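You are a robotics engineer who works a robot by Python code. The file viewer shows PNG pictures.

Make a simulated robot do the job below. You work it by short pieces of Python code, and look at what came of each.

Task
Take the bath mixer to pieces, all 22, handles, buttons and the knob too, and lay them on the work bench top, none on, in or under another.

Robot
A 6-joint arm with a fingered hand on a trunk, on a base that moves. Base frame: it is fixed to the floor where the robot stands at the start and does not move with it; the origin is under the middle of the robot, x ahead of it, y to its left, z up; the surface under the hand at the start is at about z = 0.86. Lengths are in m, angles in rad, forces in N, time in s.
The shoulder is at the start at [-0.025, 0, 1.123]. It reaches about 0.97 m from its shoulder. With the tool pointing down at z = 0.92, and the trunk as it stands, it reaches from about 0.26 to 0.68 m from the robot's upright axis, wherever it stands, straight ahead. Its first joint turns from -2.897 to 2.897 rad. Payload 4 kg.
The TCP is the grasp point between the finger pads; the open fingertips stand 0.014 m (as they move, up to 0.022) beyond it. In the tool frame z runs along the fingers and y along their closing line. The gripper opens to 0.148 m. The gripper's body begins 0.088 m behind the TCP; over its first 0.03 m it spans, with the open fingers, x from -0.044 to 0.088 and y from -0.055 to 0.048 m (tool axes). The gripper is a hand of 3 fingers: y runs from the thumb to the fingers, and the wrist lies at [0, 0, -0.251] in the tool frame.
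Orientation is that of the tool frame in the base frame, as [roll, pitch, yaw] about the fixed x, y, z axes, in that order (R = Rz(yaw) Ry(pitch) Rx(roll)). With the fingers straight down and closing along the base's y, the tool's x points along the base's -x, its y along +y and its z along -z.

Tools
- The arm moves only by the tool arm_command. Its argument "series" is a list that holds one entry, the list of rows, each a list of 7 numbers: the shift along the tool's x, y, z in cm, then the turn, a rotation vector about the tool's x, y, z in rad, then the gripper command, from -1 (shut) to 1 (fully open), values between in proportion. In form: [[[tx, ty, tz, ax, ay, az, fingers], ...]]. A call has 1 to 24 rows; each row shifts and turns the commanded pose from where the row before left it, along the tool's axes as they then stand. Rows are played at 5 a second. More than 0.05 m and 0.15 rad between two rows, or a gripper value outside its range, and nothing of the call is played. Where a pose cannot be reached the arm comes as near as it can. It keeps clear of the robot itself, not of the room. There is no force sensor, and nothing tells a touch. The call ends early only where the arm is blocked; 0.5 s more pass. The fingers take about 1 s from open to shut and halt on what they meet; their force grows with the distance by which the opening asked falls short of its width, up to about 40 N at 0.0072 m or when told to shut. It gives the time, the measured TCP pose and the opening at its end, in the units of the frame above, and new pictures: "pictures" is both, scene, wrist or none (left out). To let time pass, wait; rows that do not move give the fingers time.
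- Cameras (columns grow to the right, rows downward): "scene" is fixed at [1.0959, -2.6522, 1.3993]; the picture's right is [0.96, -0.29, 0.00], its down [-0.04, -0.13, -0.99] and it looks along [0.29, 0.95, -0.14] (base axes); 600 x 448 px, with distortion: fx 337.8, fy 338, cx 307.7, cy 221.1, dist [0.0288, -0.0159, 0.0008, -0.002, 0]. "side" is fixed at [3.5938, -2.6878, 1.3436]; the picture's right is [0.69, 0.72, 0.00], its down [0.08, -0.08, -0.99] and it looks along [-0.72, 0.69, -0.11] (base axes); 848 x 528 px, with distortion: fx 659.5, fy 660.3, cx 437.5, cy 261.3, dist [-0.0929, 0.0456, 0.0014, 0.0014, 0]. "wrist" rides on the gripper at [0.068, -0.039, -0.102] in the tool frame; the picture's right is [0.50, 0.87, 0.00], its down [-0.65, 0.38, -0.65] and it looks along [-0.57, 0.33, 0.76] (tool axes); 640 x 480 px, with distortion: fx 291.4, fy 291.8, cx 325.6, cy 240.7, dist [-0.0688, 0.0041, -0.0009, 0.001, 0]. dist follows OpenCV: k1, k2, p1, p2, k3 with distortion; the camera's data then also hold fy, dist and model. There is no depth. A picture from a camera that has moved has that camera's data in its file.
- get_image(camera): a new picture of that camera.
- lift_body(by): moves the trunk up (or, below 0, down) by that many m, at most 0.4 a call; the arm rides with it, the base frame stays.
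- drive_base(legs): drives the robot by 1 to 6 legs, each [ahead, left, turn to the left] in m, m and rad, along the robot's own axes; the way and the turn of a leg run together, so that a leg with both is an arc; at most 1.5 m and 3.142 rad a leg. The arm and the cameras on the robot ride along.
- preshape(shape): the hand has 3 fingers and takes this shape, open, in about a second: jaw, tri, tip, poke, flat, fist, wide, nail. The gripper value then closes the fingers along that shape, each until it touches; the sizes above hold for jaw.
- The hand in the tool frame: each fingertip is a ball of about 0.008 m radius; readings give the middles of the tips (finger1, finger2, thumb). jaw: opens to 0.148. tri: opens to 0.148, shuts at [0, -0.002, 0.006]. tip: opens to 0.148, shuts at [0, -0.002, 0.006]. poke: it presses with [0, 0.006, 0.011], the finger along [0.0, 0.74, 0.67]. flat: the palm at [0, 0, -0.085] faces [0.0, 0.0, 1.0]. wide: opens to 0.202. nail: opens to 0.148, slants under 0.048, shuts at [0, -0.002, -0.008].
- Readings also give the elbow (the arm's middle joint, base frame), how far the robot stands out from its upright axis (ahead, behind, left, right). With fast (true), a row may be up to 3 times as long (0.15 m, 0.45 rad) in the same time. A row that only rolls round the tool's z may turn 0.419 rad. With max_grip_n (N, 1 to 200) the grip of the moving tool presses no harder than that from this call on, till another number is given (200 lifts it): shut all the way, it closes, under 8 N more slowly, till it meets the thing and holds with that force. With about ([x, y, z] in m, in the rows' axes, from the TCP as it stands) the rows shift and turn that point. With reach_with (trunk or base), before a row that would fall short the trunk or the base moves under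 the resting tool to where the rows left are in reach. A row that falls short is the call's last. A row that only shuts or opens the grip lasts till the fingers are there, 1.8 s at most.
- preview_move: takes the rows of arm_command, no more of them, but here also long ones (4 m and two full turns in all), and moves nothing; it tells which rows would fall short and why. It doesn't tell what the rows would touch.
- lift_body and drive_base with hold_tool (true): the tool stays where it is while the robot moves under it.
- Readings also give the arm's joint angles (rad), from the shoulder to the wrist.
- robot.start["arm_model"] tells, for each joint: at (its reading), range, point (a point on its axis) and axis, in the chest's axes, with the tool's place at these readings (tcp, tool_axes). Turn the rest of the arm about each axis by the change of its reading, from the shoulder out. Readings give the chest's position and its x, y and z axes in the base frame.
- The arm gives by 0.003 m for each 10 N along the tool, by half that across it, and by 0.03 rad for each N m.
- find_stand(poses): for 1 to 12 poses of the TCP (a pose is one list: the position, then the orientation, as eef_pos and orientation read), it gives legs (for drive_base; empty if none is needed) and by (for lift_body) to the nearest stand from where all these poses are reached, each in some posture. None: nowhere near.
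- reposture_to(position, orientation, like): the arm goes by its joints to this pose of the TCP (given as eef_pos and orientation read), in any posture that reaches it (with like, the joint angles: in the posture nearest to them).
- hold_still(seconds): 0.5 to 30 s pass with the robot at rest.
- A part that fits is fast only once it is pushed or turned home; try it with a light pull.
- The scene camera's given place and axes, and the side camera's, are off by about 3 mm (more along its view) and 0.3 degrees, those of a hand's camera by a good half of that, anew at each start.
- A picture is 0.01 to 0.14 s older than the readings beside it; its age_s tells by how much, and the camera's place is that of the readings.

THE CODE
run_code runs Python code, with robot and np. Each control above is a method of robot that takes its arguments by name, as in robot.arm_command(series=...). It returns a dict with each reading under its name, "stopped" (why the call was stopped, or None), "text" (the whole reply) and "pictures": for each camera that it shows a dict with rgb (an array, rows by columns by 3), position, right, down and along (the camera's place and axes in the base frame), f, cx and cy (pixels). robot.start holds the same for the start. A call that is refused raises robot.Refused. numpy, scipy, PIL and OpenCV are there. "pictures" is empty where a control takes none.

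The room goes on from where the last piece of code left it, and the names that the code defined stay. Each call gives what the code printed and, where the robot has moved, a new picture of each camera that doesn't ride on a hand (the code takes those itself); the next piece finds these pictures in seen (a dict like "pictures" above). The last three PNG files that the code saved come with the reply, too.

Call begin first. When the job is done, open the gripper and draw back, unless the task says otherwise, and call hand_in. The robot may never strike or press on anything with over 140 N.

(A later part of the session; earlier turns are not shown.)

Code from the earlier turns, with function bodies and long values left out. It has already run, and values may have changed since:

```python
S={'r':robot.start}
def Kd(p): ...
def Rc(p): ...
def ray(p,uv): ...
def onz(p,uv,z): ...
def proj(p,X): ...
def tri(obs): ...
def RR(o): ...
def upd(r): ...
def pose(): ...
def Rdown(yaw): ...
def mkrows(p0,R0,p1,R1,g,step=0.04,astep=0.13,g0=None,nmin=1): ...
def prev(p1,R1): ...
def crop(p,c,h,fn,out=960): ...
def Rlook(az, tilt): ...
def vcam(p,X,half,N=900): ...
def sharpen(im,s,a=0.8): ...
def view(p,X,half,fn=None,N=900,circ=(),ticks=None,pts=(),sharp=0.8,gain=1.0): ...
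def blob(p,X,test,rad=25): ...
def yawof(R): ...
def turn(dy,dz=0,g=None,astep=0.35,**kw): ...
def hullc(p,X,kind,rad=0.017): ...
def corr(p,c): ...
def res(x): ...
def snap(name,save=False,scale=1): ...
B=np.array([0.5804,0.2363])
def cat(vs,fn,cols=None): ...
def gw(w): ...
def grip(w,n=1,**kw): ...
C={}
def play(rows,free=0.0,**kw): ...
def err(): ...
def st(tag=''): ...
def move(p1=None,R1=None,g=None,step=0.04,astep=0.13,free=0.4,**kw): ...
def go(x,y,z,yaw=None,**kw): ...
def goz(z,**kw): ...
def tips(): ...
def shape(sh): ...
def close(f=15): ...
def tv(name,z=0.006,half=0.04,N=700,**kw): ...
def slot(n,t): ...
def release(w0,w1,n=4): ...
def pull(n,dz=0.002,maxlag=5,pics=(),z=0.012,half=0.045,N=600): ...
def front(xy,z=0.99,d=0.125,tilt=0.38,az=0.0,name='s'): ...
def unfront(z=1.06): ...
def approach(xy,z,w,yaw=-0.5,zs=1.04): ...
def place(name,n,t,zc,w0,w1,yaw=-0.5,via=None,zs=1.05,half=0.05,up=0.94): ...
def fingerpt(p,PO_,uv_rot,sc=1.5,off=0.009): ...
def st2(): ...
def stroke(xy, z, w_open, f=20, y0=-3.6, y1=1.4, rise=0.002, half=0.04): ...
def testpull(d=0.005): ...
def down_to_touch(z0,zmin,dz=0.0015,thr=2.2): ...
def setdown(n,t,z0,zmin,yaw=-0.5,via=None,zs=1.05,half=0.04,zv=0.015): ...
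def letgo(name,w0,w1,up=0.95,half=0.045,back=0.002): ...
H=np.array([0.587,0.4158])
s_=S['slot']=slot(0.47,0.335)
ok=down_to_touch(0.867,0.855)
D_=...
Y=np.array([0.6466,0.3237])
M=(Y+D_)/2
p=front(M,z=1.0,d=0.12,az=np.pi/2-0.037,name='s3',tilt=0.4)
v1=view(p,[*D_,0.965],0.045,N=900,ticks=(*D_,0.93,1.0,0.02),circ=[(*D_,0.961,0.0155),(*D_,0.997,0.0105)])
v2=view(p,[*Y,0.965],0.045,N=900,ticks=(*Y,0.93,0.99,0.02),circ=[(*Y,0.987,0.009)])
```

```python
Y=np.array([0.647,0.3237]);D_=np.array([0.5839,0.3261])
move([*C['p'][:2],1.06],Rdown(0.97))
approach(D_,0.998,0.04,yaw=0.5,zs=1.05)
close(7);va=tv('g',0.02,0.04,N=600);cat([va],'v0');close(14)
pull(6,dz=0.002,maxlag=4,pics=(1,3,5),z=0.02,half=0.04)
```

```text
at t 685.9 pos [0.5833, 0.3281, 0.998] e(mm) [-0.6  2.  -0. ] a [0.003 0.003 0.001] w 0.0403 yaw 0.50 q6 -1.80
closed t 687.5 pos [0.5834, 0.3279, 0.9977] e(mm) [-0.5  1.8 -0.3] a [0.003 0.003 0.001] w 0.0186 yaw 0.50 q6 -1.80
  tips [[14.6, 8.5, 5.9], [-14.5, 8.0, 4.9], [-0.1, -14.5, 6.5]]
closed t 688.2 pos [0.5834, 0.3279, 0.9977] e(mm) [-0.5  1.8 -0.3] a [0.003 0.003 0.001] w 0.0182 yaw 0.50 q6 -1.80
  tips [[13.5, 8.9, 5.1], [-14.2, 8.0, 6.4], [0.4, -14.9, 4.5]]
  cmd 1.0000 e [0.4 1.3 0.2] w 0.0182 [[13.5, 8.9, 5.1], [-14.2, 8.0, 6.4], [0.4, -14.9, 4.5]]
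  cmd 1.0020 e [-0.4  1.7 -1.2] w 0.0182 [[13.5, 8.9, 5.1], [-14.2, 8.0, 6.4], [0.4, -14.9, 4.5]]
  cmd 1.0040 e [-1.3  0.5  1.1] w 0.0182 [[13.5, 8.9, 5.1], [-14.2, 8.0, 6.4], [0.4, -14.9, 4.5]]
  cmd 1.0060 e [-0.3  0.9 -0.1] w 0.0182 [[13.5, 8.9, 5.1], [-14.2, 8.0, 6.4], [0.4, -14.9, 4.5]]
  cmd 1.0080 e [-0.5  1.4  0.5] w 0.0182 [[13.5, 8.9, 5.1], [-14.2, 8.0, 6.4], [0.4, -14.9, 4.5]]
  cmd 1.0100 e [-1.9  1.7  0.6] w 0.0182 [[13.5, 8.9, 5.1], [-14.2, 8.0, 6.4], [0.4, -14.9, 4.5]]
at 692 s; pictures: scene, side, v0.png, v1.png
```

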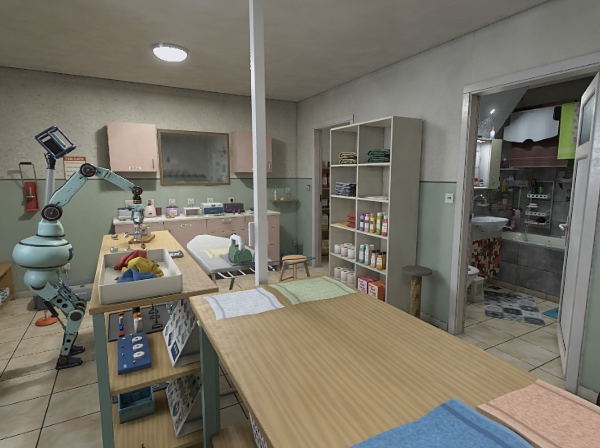

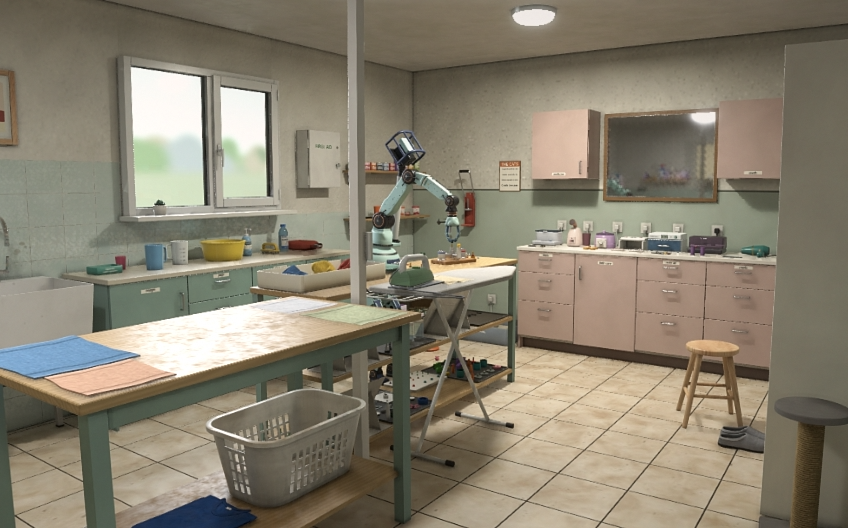

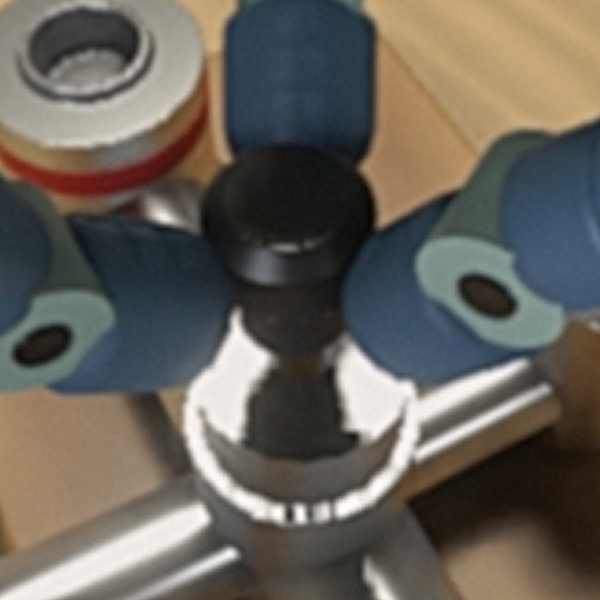

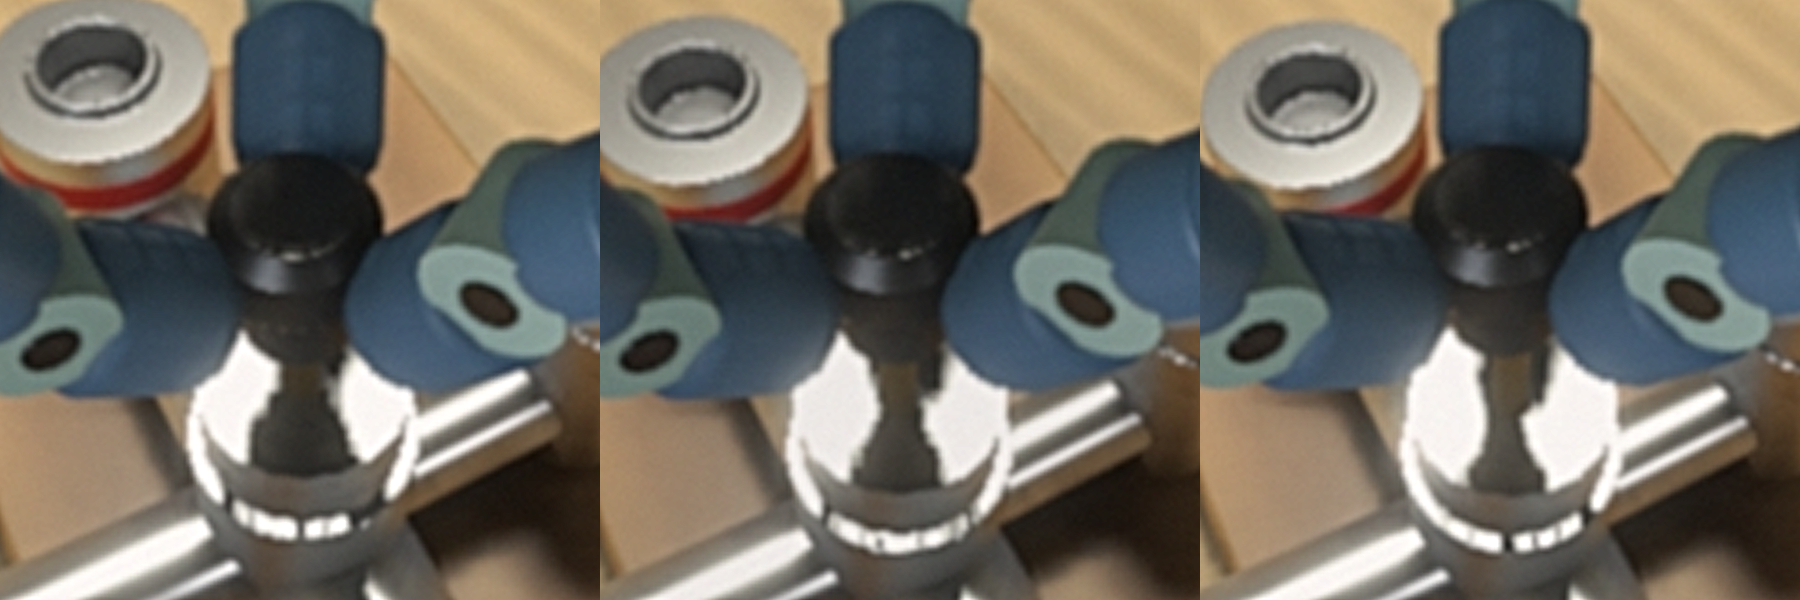

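```python
pull(8,dz=0.0025,maxlag=4,pics=(2,5,7),z=0.03,half=0.04)
```

```text
cmd 1.0125 e [-0.9  1.1  0.7] w 0.0182 [[13.6, 8.0, 4.9], [-14.2, 8.0, 6.4], [0.4, -14.9, 4.5]]
  cmd 1.0150 e [0.9 1.2 0.1] w 0.0182 [[13.6, 8.0, 4.9], [-14.2, 8.0, 6.4], [0.4, -14.9, 4.5]]
  cmd 1.0175 e [-0.8  0.4  0.6] w 0.0182 [[13.6, 8.0, 4.9], [-14.2, 8.0, 6.4], [0.4, -14.9, 4.5]]
  cmd 1.0200 e [-1.4  0.2  0.2] w 0.0182 [[13.6, 8.0, 4.9], [-14.2, 8.0, 6.4], [0.4, -14.9, 4.5]]
  cmd 1.0225 e [-1.8  0.5  0.2] w 0.0182 [[13.6, 8.0, 4.9], [-14.2, 8.0, 6.4], [0.4, -14.9, 4.5]]
  cmd 1.0250 e [0.4 0.5 0. ] w 0.0182 [[13.6, 8.0, 4.9], [-14.2, 8.0, 6.4], [0.4, -14.9, 4.5]]
  cmd 1.0275 e [-1.3  1.2  0.9] w 0.0182 [[13.6, 8.0, 4.9], [-14.2, 8.0, 6.4], [0.4, -14.9, 4.5]]
  cmd 1.0300 e [-0.3  0.7  0.6] w 0.0182 [[13.6, 8.0, 4.9], [-14.2, 8.0, 6.4], [0.4, -14.9, 4.5]]
at 696 s; pictures: scene, side, v1.png
```

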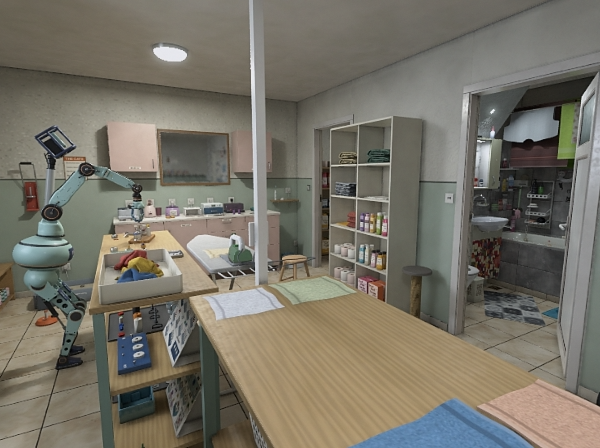

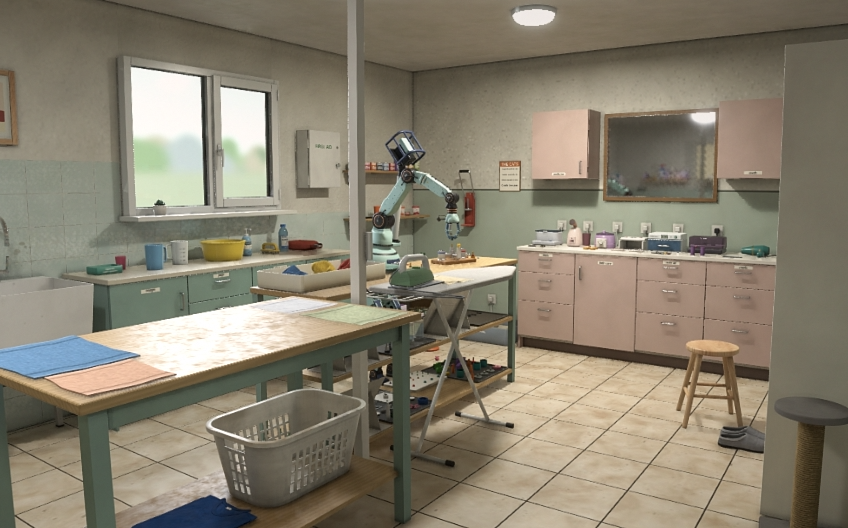

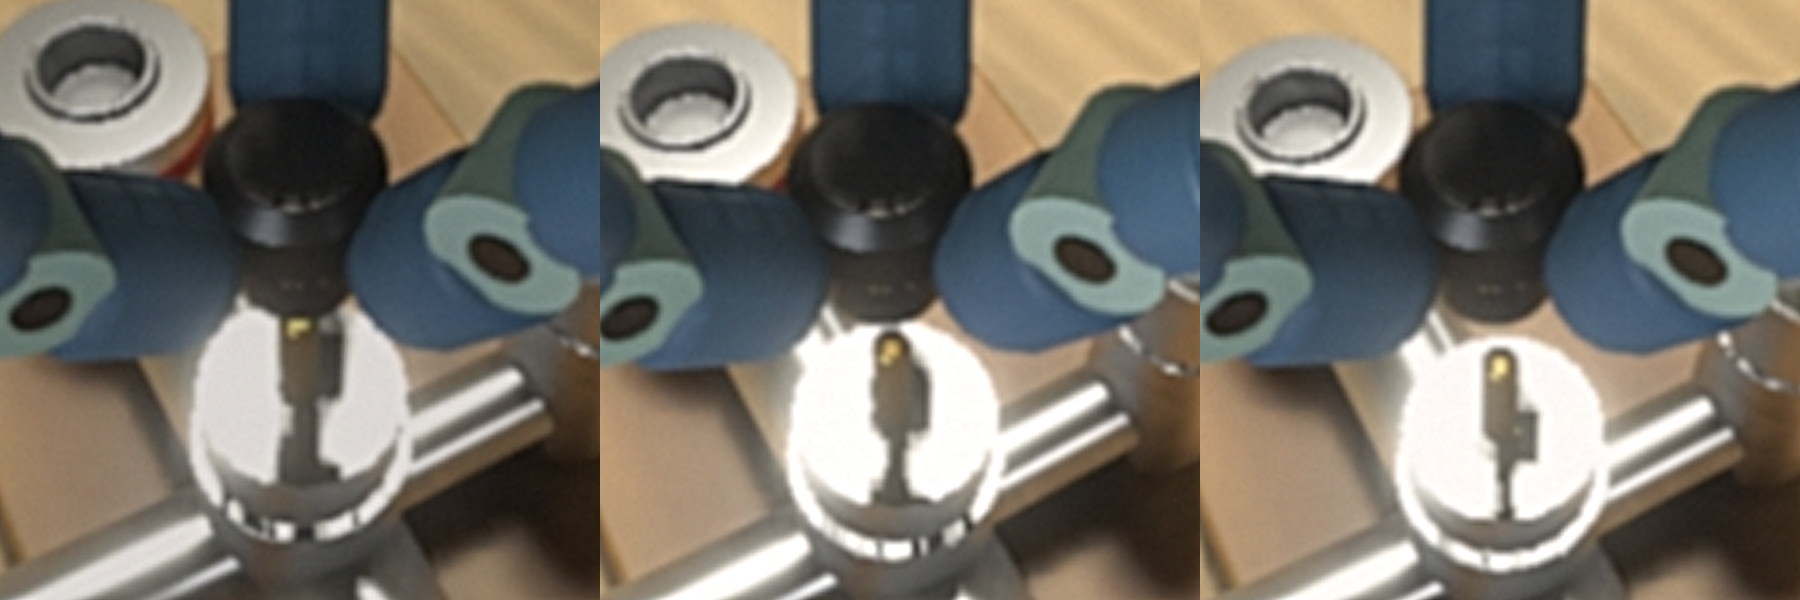

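```python
ok=setdown(0.55,-0.055,0.890,0.876,yaw=-0.5,via=(0.56,0.14),zs=1.04)
if ok:
    letgo('knob',0.019,0.042,back=0.003)
    goz(1.04);go(0.6,0.2,1.04)
    approach(Y,0.987,0.038,yaw=-0.55)
    va=tv('g',0.012,0.04,N=600)
    close(7);close(12)
    pull(6,dz=0.002,maxlag=4,pics=(1,3,5),z=0.015,half=0.04)
```

```text
touch ['0.8887/0.3', '0.8881/1.2', '0.8845/-0.9', '0.8837/-0.2', '0.8819/-0.5', '0.8817/0.8', '0.8815/2.1', '0.8815/3.6'] w 0.0188
released t 709.5 pos [0.5484, 0.0625, 0.8828] e(mm) [-0.8 -0.4  1.9] a [ 0.001 -0.001 -0.   ] w 0.0414 yaw -0.50 q6 -1.40
at t 717.7 pos [0.646, 0.3238, 0.986] e(mm) [-1.   0.1 -1. ] a [ 0.003 -0.001 -0.   ] w 0.038 yaw -0.55 q6 -0.79
closed t 719.2 pos [0.6463, 0.324, 0.9859] e(mm) [-0.7  0.3 -1.1] a [ 0.003 -0.001 -0.   ] w 0.0153 yaw -0.55 q6 -0.79
  tips [[12.7, 6.4, 6.3], [-13.6, 7.9, 6.1], [-0.3, -14.5, 5.3]]
closed t 719.8 pos [0.6462, 0.3238, 0.9857] e(mm) [-0.8  0.1 -1.3] a [ 0.003 -0.001 -0.   ] w 0.0154 yaw -0.55 q6 -0.79
  tips [[11.4, 7.6, 5.5], [-13.6, 7.9, 6.1], [-0.3, -14.5, 5.3]]
  cmd 0.9890 e [-0.5  0.3 -2.7] w 0.0148 [[11.4, 7.6, 5.5], [-12.8, 7.9, 5.8], [-0.3, -14.5, 5.3]]
  cmd 0.9910 e [-1.  -1.   0.3] w 0.0146 [[11.4, 7.6, 5.5], [-14.2, 8.4, 5.6], [0.1, -14.7, 4.7]]
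  cmd 0.9930 e [-1.1  0.2 -0.9] w 0.0147 [[11.4, 7.6, 5.5], [-14.2, 8.4, 5.6], [0.1, -14.7, 4.7]]
  cmd 0.9950 e [-1.4 -0.4  0.1] w 0.0151 [[11.4, 7.6, 5.5], [-14.2, 8.4, 5.6], [0.1, -14.7, 4.7]]
  cmd 0.9970 e [-0.2 -0.3  0.9] w 0.0145 [[11.4, 7.6, 5.5], [-14.6, 5.9, 5.6], [0.7, -15.3, 4.6]]
  cmd 0.9990 e [ 0.1  0.2 -1.1] w 0.0145 [[11.4, 7.6, 5.5], [-14.6, 5.9, 5.6], [0.7, -15.3, 4.6]]
at 724 s; pictures: scene, side, v0.png, v1.png
```

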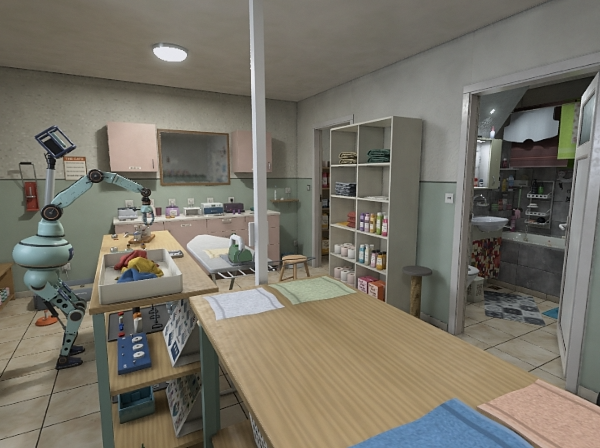

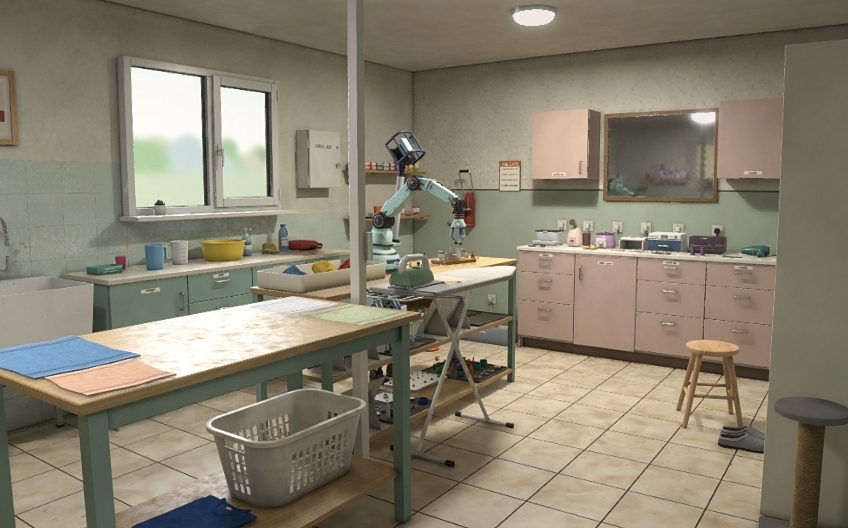

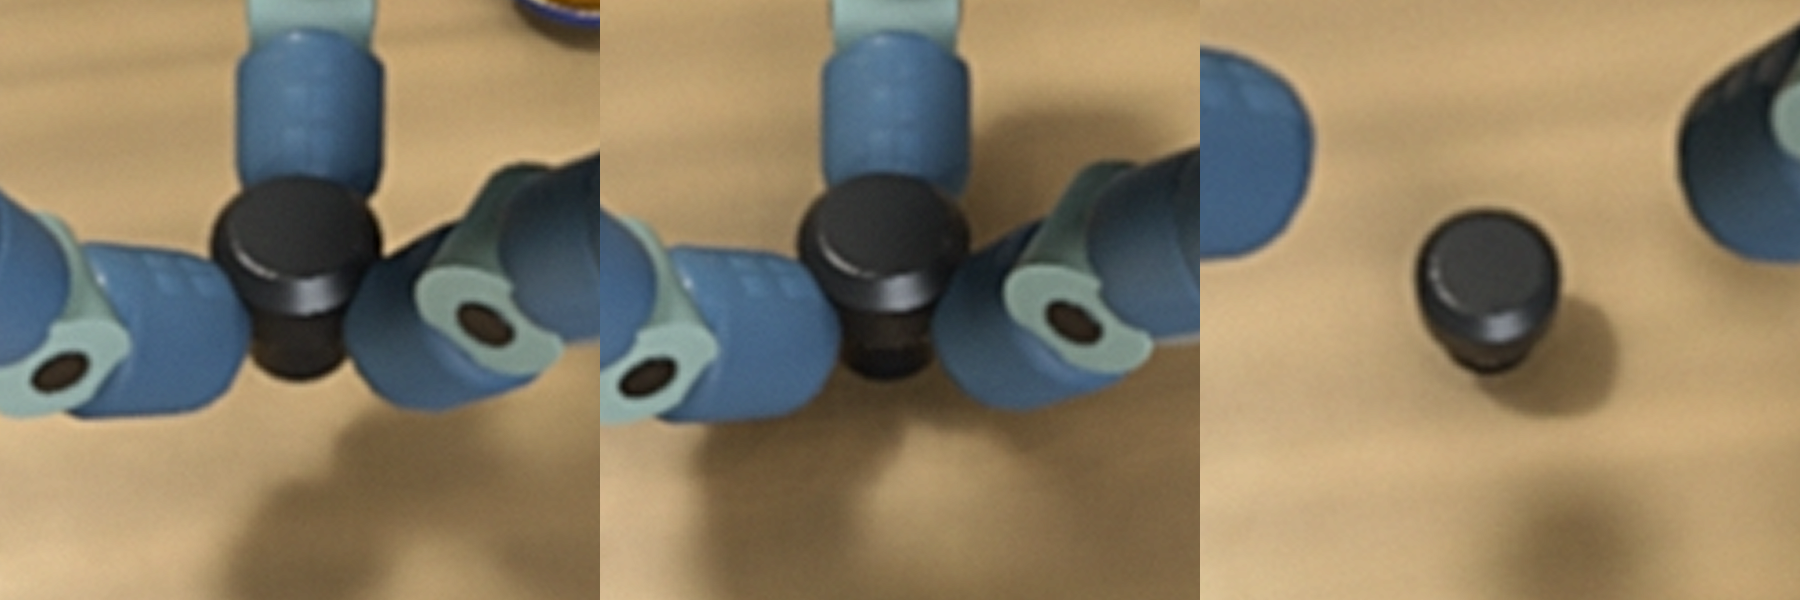

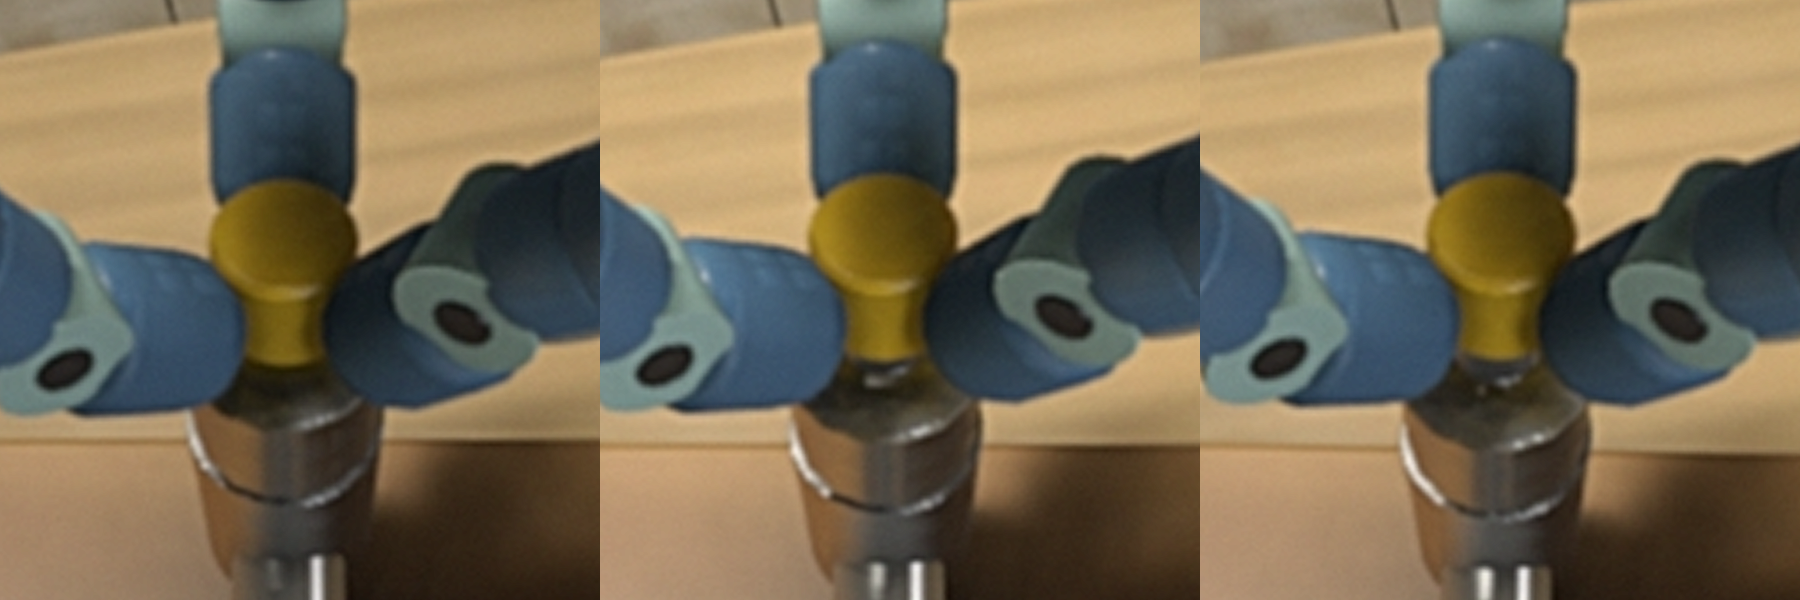

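```python
goz(1.02,step=0.005)
ok=setdown(0.72,-0.075,0.884,0.870,yaw=-0.1,via=(0.68,0.15),zs=1.03)
if ok:
    letgo('yellow cap',0.015,0.04,back=0.003)
    goz(1.05);turn(0.9-S['yaw'])
    p=front(M,z=1.0,d=0.115,az=np.pi/2-0.1,name='s3',tilt=0.36)
    v1=view(p,[*D_,0.965],0.04,N=800,ticks=(*D_,0.93,1.0,0.02),circ=[(*D_,0.961,0.0155)])
    v2=view(p,[*Y,0.965],0.04,N=800,ticks=(*Y,0.93,0.99,0.02),circ=[(*Y,0.966,0.0145)])
    cat([v1,v2],'v1')
```

```text
touch ['0.8824/0.1', '0.8806/-0.2', '0.8803/1.0', '0.8764/-1.4', '0.8766/0.3', '0.8749/0.1', '0.8745/1.2', '0.8744/2.6'] w 0.0147
released t 738.3 pos [0.7186, 0.0782, 0.8726] e(mm) [ 0.1 -0.3 -2.2] a [-0.001 -0.001 -0.001] w 0.0377 yaw -0.10 q6 -1.66
 t 746.5 pos [0.604, 0.2101, 1.0] e(mm) [ 0.2 -0.2 -0. ] a [ 0.001 -0.001 -0.   ] w 0.1474 yaw 0.92 q6 -2.93
at 747 s; pictures: scene, side, v0.png, v1.png
```

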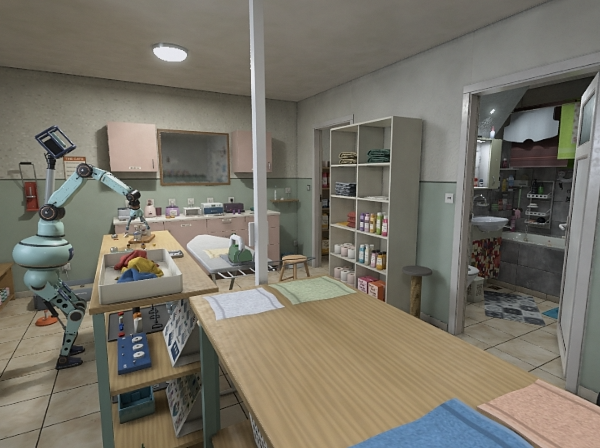

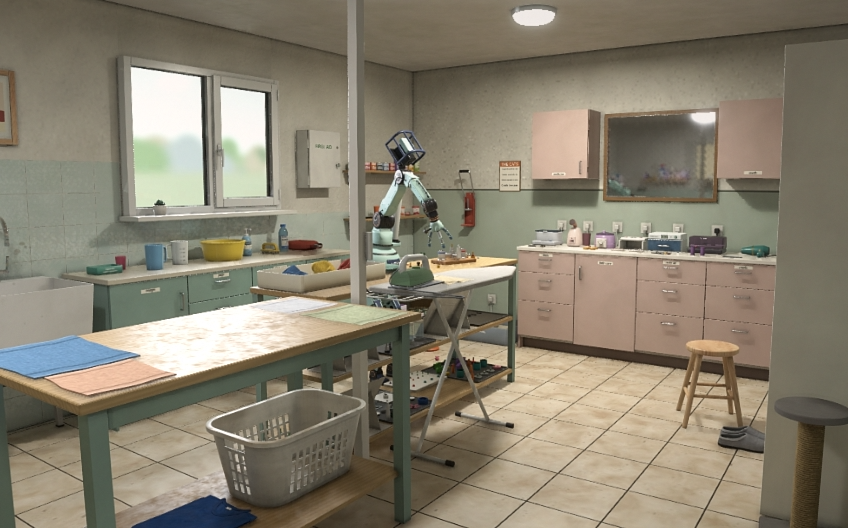

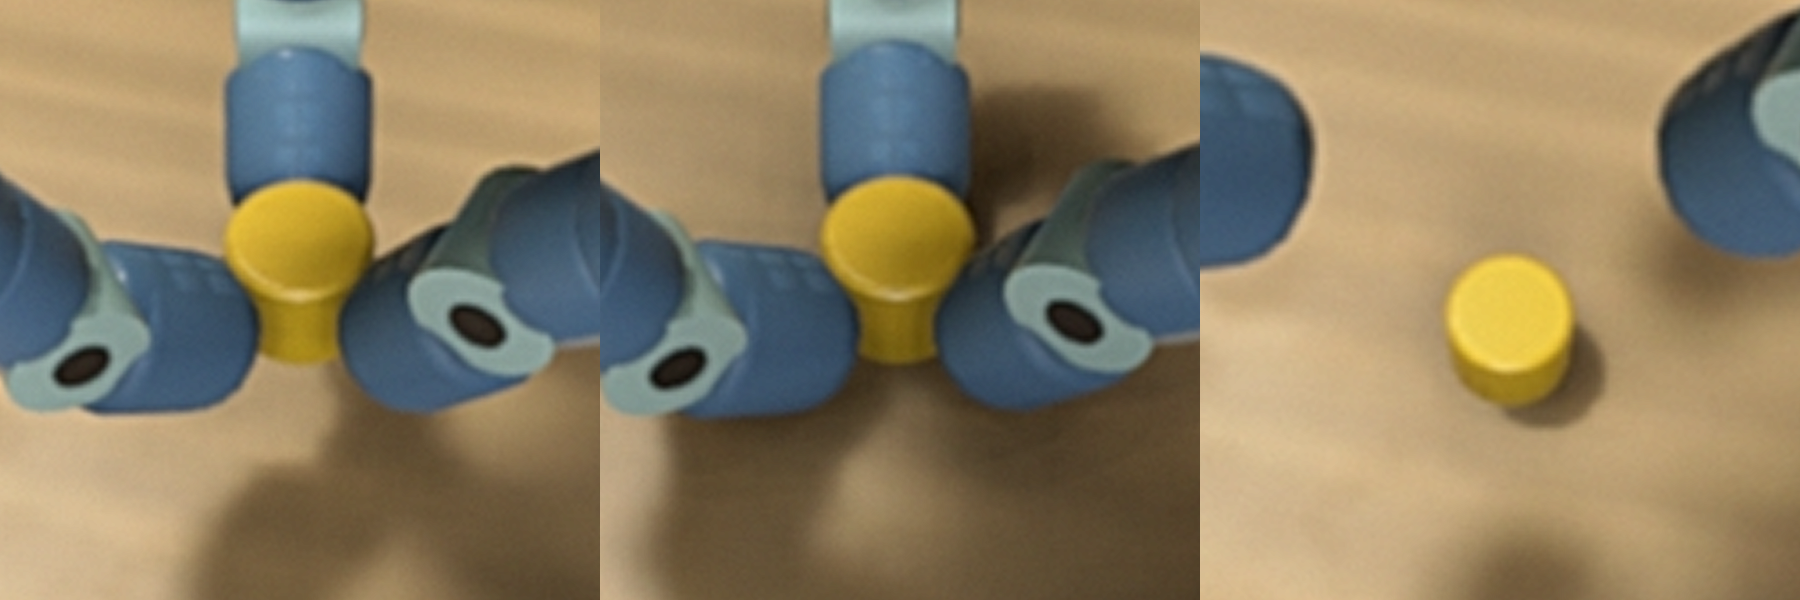

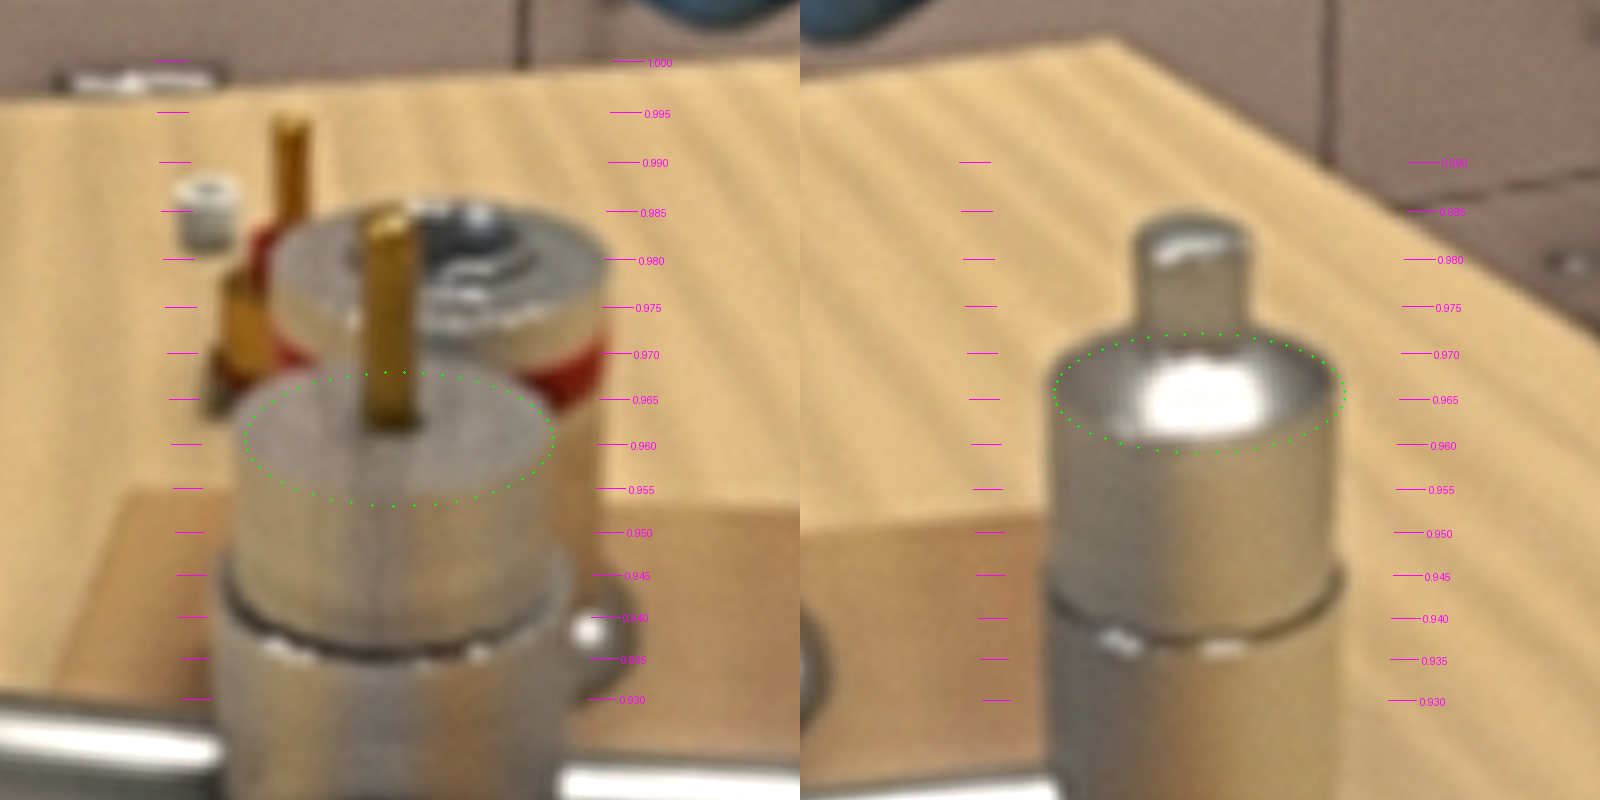

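```python
Y=np.array([0.6466,0.3237]);D_=np.array([0.5836,0.3261])
move([*C['p'][:2],1.06],Rdown(0.9))
go(*Y,1.04);grip(0.043);turn(-3.5-S['yaw']);go(*Y,1.0,step=0.02);go(*Y,0.98,step=0.01);go(*Y,0.9665,step=0.01,free=0);st()
va=tv('g',0.004,0.045,N=600)
close(7);close(20)
vb=tv('g',0.004,0.045,N=600)
d=testpull(0.004);print(d)
cat([va,vb,tv('g',0.004,0.045,N=600)],'v1')
```

```text
t 757.5 pos [0.6459, 0.3206, 0.9673] e(mm) [-0.7 -3.1  0.8] a [-0.002  0.002  0.001] w 0.0439 yaw -3.50 q6 2.17
closed t 759.2 pos [0.6461, 0.321, 0.9672] e(mm) [-0.5 -2.7  0.7] a [-0.003 -0.     0.001] w 0.0268 yaw -3.50 q6 2.17
  tips [[16.3, 10.3, 6.1], [-17.3, 10.2, 5.2], [-0.3, -22.3, 6.2]]
closed t 759.7 pos [0.6456, 0.3225, 0.9657] e(mm) [-1.  -1.2 -0.8] a [-0.002  0.002  0.001] w 0.0273 yaw -3.50 q6 2.17
  tips [[15.8, 10.9, 5.0], [-15.7, 10.2, 5.4], [0.3, -21.5, 5.0]]
yaw -3.50 z 0.9662 cmd 0.9697 e [-1.  -1.  -3.5] ayaw 0.001 w 0.0274 [[15.8, 10.9, 5.0], [-15.7, 10.2, 5.4], [0.3, -21.5, 5.0]]
0.0004999999999999449
at 760 s; pictures: scene, side, v1.png
```

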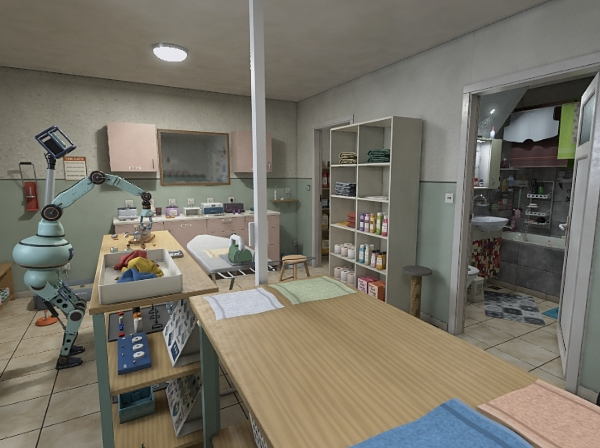

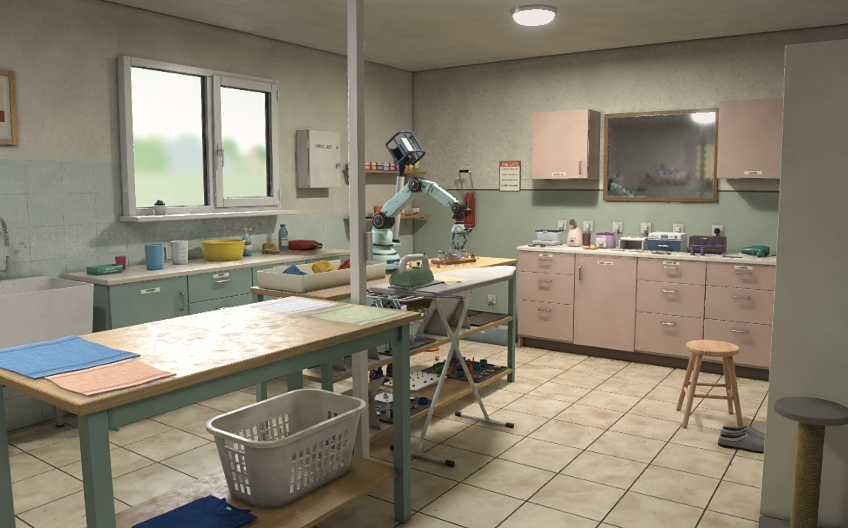

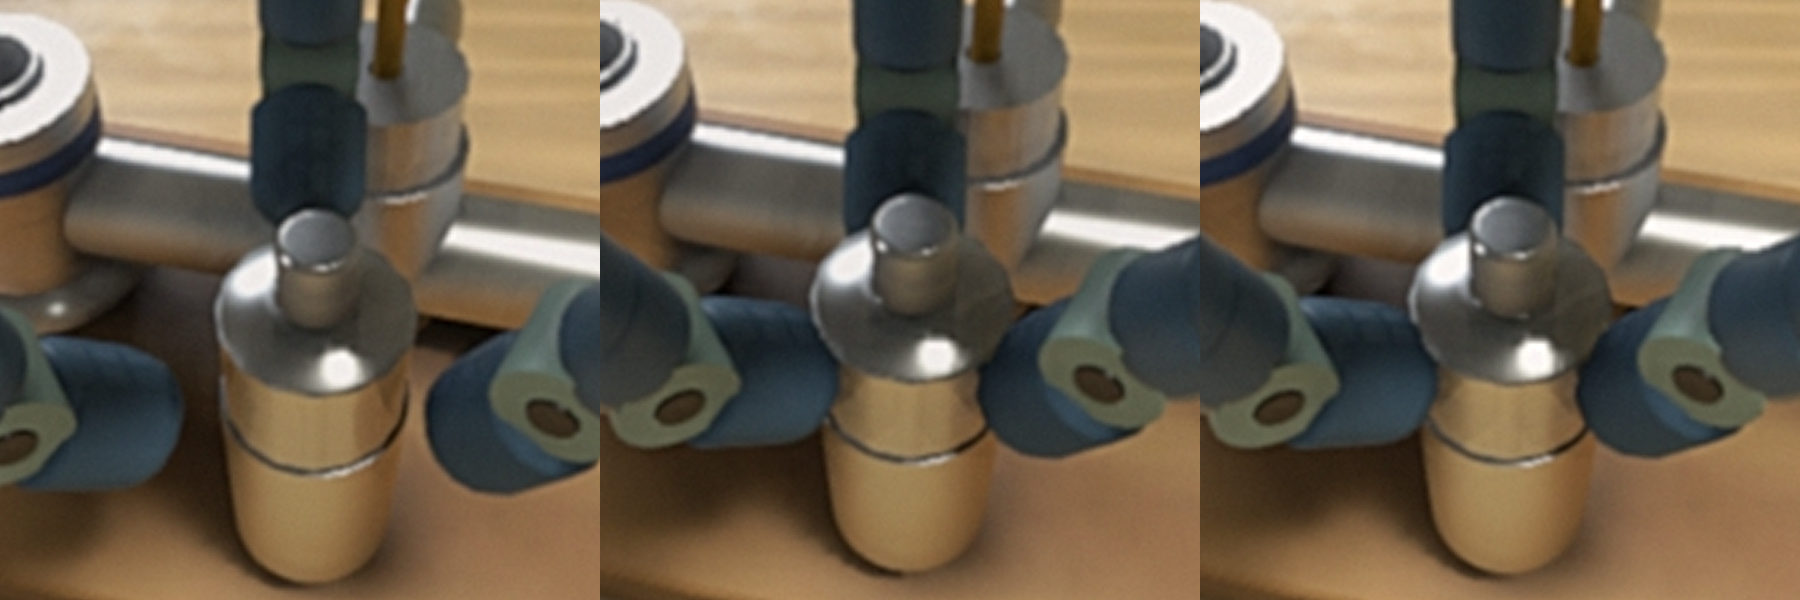

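```python
goz(0.9665);release(0.028,0.042,3)
C['p'][1]-=0.0015
z=0.9665
for k in range(2):
    vs=stroke(Y,z,0.042,f=22,y0=-3.5,y1=1.4,rise=0.002,half=0.045)
    d=testpull(0.0045);print('rise',d);vs.append(tv('g',0.004,0.045,N=600));cat(vs,'v%d'%k)
    if d>0.0032: break
    z+=0.0015;goz(z);release(0.028,0.042,3)
```

```text
released t 762.3 pos [0.6456, 0.3227, 0.9662] e(mm) [-1.  -1.  -0.3] a [-0.003 -0.     0.001] w 0.043 yaw -3.50 q6 2.17
open t 763.1 pos [0.6463, 0.3249, 0.9666] e(mm) [-0.2  0.8  0.1] a [-0.002 -0.     0.001] w 0.043 yaw -3.50 q6 2.17
closed t 764.4 pos [0.6462, 0.3247, 0.9665] e(mm) [-0.3  0.6 -0. ] a [-0.002 -0.     0.001] w 0.0278 yaw -3.50 q6 2.17
  tips [[18.1, 11.5, 5.7], [-18.2, 10.0, 5.4], [-0.4, -20.5, 5.2]]
closed t 765.0 pos [0.6462, 0.3248, 0.9663] e(mm) [-0.3  0.7 -0.2] a [-0.002 -0.     0.001] w 0.0264 yaw -3.50 q6 2.17
  tips [[16.8, 11.1, 5.4], [-16.9, 9.8, 4.7], [-0.3, -20.2, 5.8]]
yaw -2.52 z 0.9658 cmd 0.9669 e [-2.5 -2.3 -1.1] ayaw -0.006 w 0.0263 [[13.4, 16.8, 5.4], [-14.8, 4.3, 3.5], [0.1, -19.7, 4.5]]
yaw -1.54 z 0.9669 cmd 0.9673 e [ 3.6  1.3 -0.4] ayaw -0.003 w 0.0268 [[17.8, 8.6, 4.6], [-10.6, 14.4, 4.0], [-0.2, -20.8, 4.9]]
yaw -0.56 z 0.9692 cmd 0.9677 e [-0.1  3.4  1.5] ayaw 0.003 w 0.0273 [[15.6, 9.1, 4.6], [-19.0, 8.5, 6.0], [0.3, -18.5, 4.7]]
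yaw 0.42 z 0.9678 cmd 0.9681 e [ 0.1  1.8 -0.3] ayaw 0.001 w 0.0270 [[14.9, 8.5, 3.9], [-20.4, 8.6, 6.0], [0.3, -19.7, 5.3]]
yaw 1.40 z 0.9682 cmd 0.9685 e [ 0.2  0.1 -0.3] ayaw -0.005 w 0.0271 [[14.9, 8.5, 3.9], [-19.4, 7.9, 5.2], [0.0, -21.3, 4.8]]
yaw 1.40 z 0.9694 cmd 0.9727 e [ 1.5  0.3 -3.3] ayaw -0.007 w 0.0270 [[15.6, 8.0, 4.8], [-18.9, 8.0, 5.1], [0.0, -21.3, 4.8]]
rise 0.0012000000000000899
released t 777.1 pos [0.6468, 0.3241, 0.9696] e(mm) [0.3 0.  1.6] a [ 0.002  0.003 -0.007] w 0.0421 yaw 1.40 q6 -2.73
open t 781.0 pos [0.6464, 0.3257, 0.9693] e(mm) [-0.1  1.4  0.9] a [-0.     0.003 -0.001] w 0.042 yaw -3.50 q6 2.17
closed t 782.5 pos [0.6471, 0.3245, 0.9701] e(mm) [0.6 0.2 1.7] a [-0.     0.003  0.001] w 0.0245 yaw -3.50 q6 2.17
  tips [[18.2, 11.4, 6.8], [-16.2, 8.7, 6.5], [0.5, -22.8, 6.6]]
closed t 783.1 pos [0.647, 0.3244, 0.97] e(mm) [0.5 0.1 1.6] a [-0.     0.003 -0.001] w 0.0235 yaw -3.50 q6 2.17
  tips [[16.4, 10.5, 6.1], [-14.6, 7.9, 5.4], [0.1, -21.8, 6.5]]
yaw -2.52 z 0.9702 cmd 0.9688 e [0.7 0.5 1.4] ayaw 0.001 w 0.0237 [[16.4, 10.5, 6.1], [-13.4, 8.0, 5.2], [-0.5, -20.3, 6.1]]
yaw -1.54 z 0.9697 cmd 0.9692 e [ 4.3 -0.6  0.5] ayaw -0.000 w 0.0232 [[17.1, 11.6, 6.0], [-14.1, 10.0, 5.0], [0.3, -20.0, 6.3]]
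yaw -0.56 z 0.9704 cmd 0.9696 e [3.5 1.6 0.8] ayaw 0.002 w 0.0231 [[17.1, 11.6, 6.0], [-15.2, 10.3, 4.7], [0.3, -20.0, 6.3]]
yaw 0.42 z 0.9707 cmd 0.9700 e [2.4 2.  0.7] ayaw 0.004 w 0.0230 [[15.7, 11.3, 6.4], [-15.4, 8.4, 6.1], [0.3, -20.0, 6.3]]
yaw 1.40 z 0.9708 cmd 0.9704 e [0.5 3.1 0.4] ayaw -0.004 w 0.0226 [[17.0, 9.5, 5.7], [-15.1, 8.7, 5.0], [0.7, -20.4, 5.8]]
yaw 1.40 z 0.9716 cmd 0.9753 e [ 0.1  1.5 -3.7] ayaw -0.002 w 0.0227 [[17.0, 9.5, 5.7], [-15.1, 8.7, 5.0], [0.7, -20.4, 5.8]]
rise 0.0008000000000000229
released t 795.2 pos [0.6467, 0.3243, 0.972] e(mm) [ 0.2 -0.   2.5] a [-0.001 -0.001 -0.006] w 0.0415 yaw 1.40 q6 -2.72
at 795 s; pictures: scene, side, v0.png, v1.png
```

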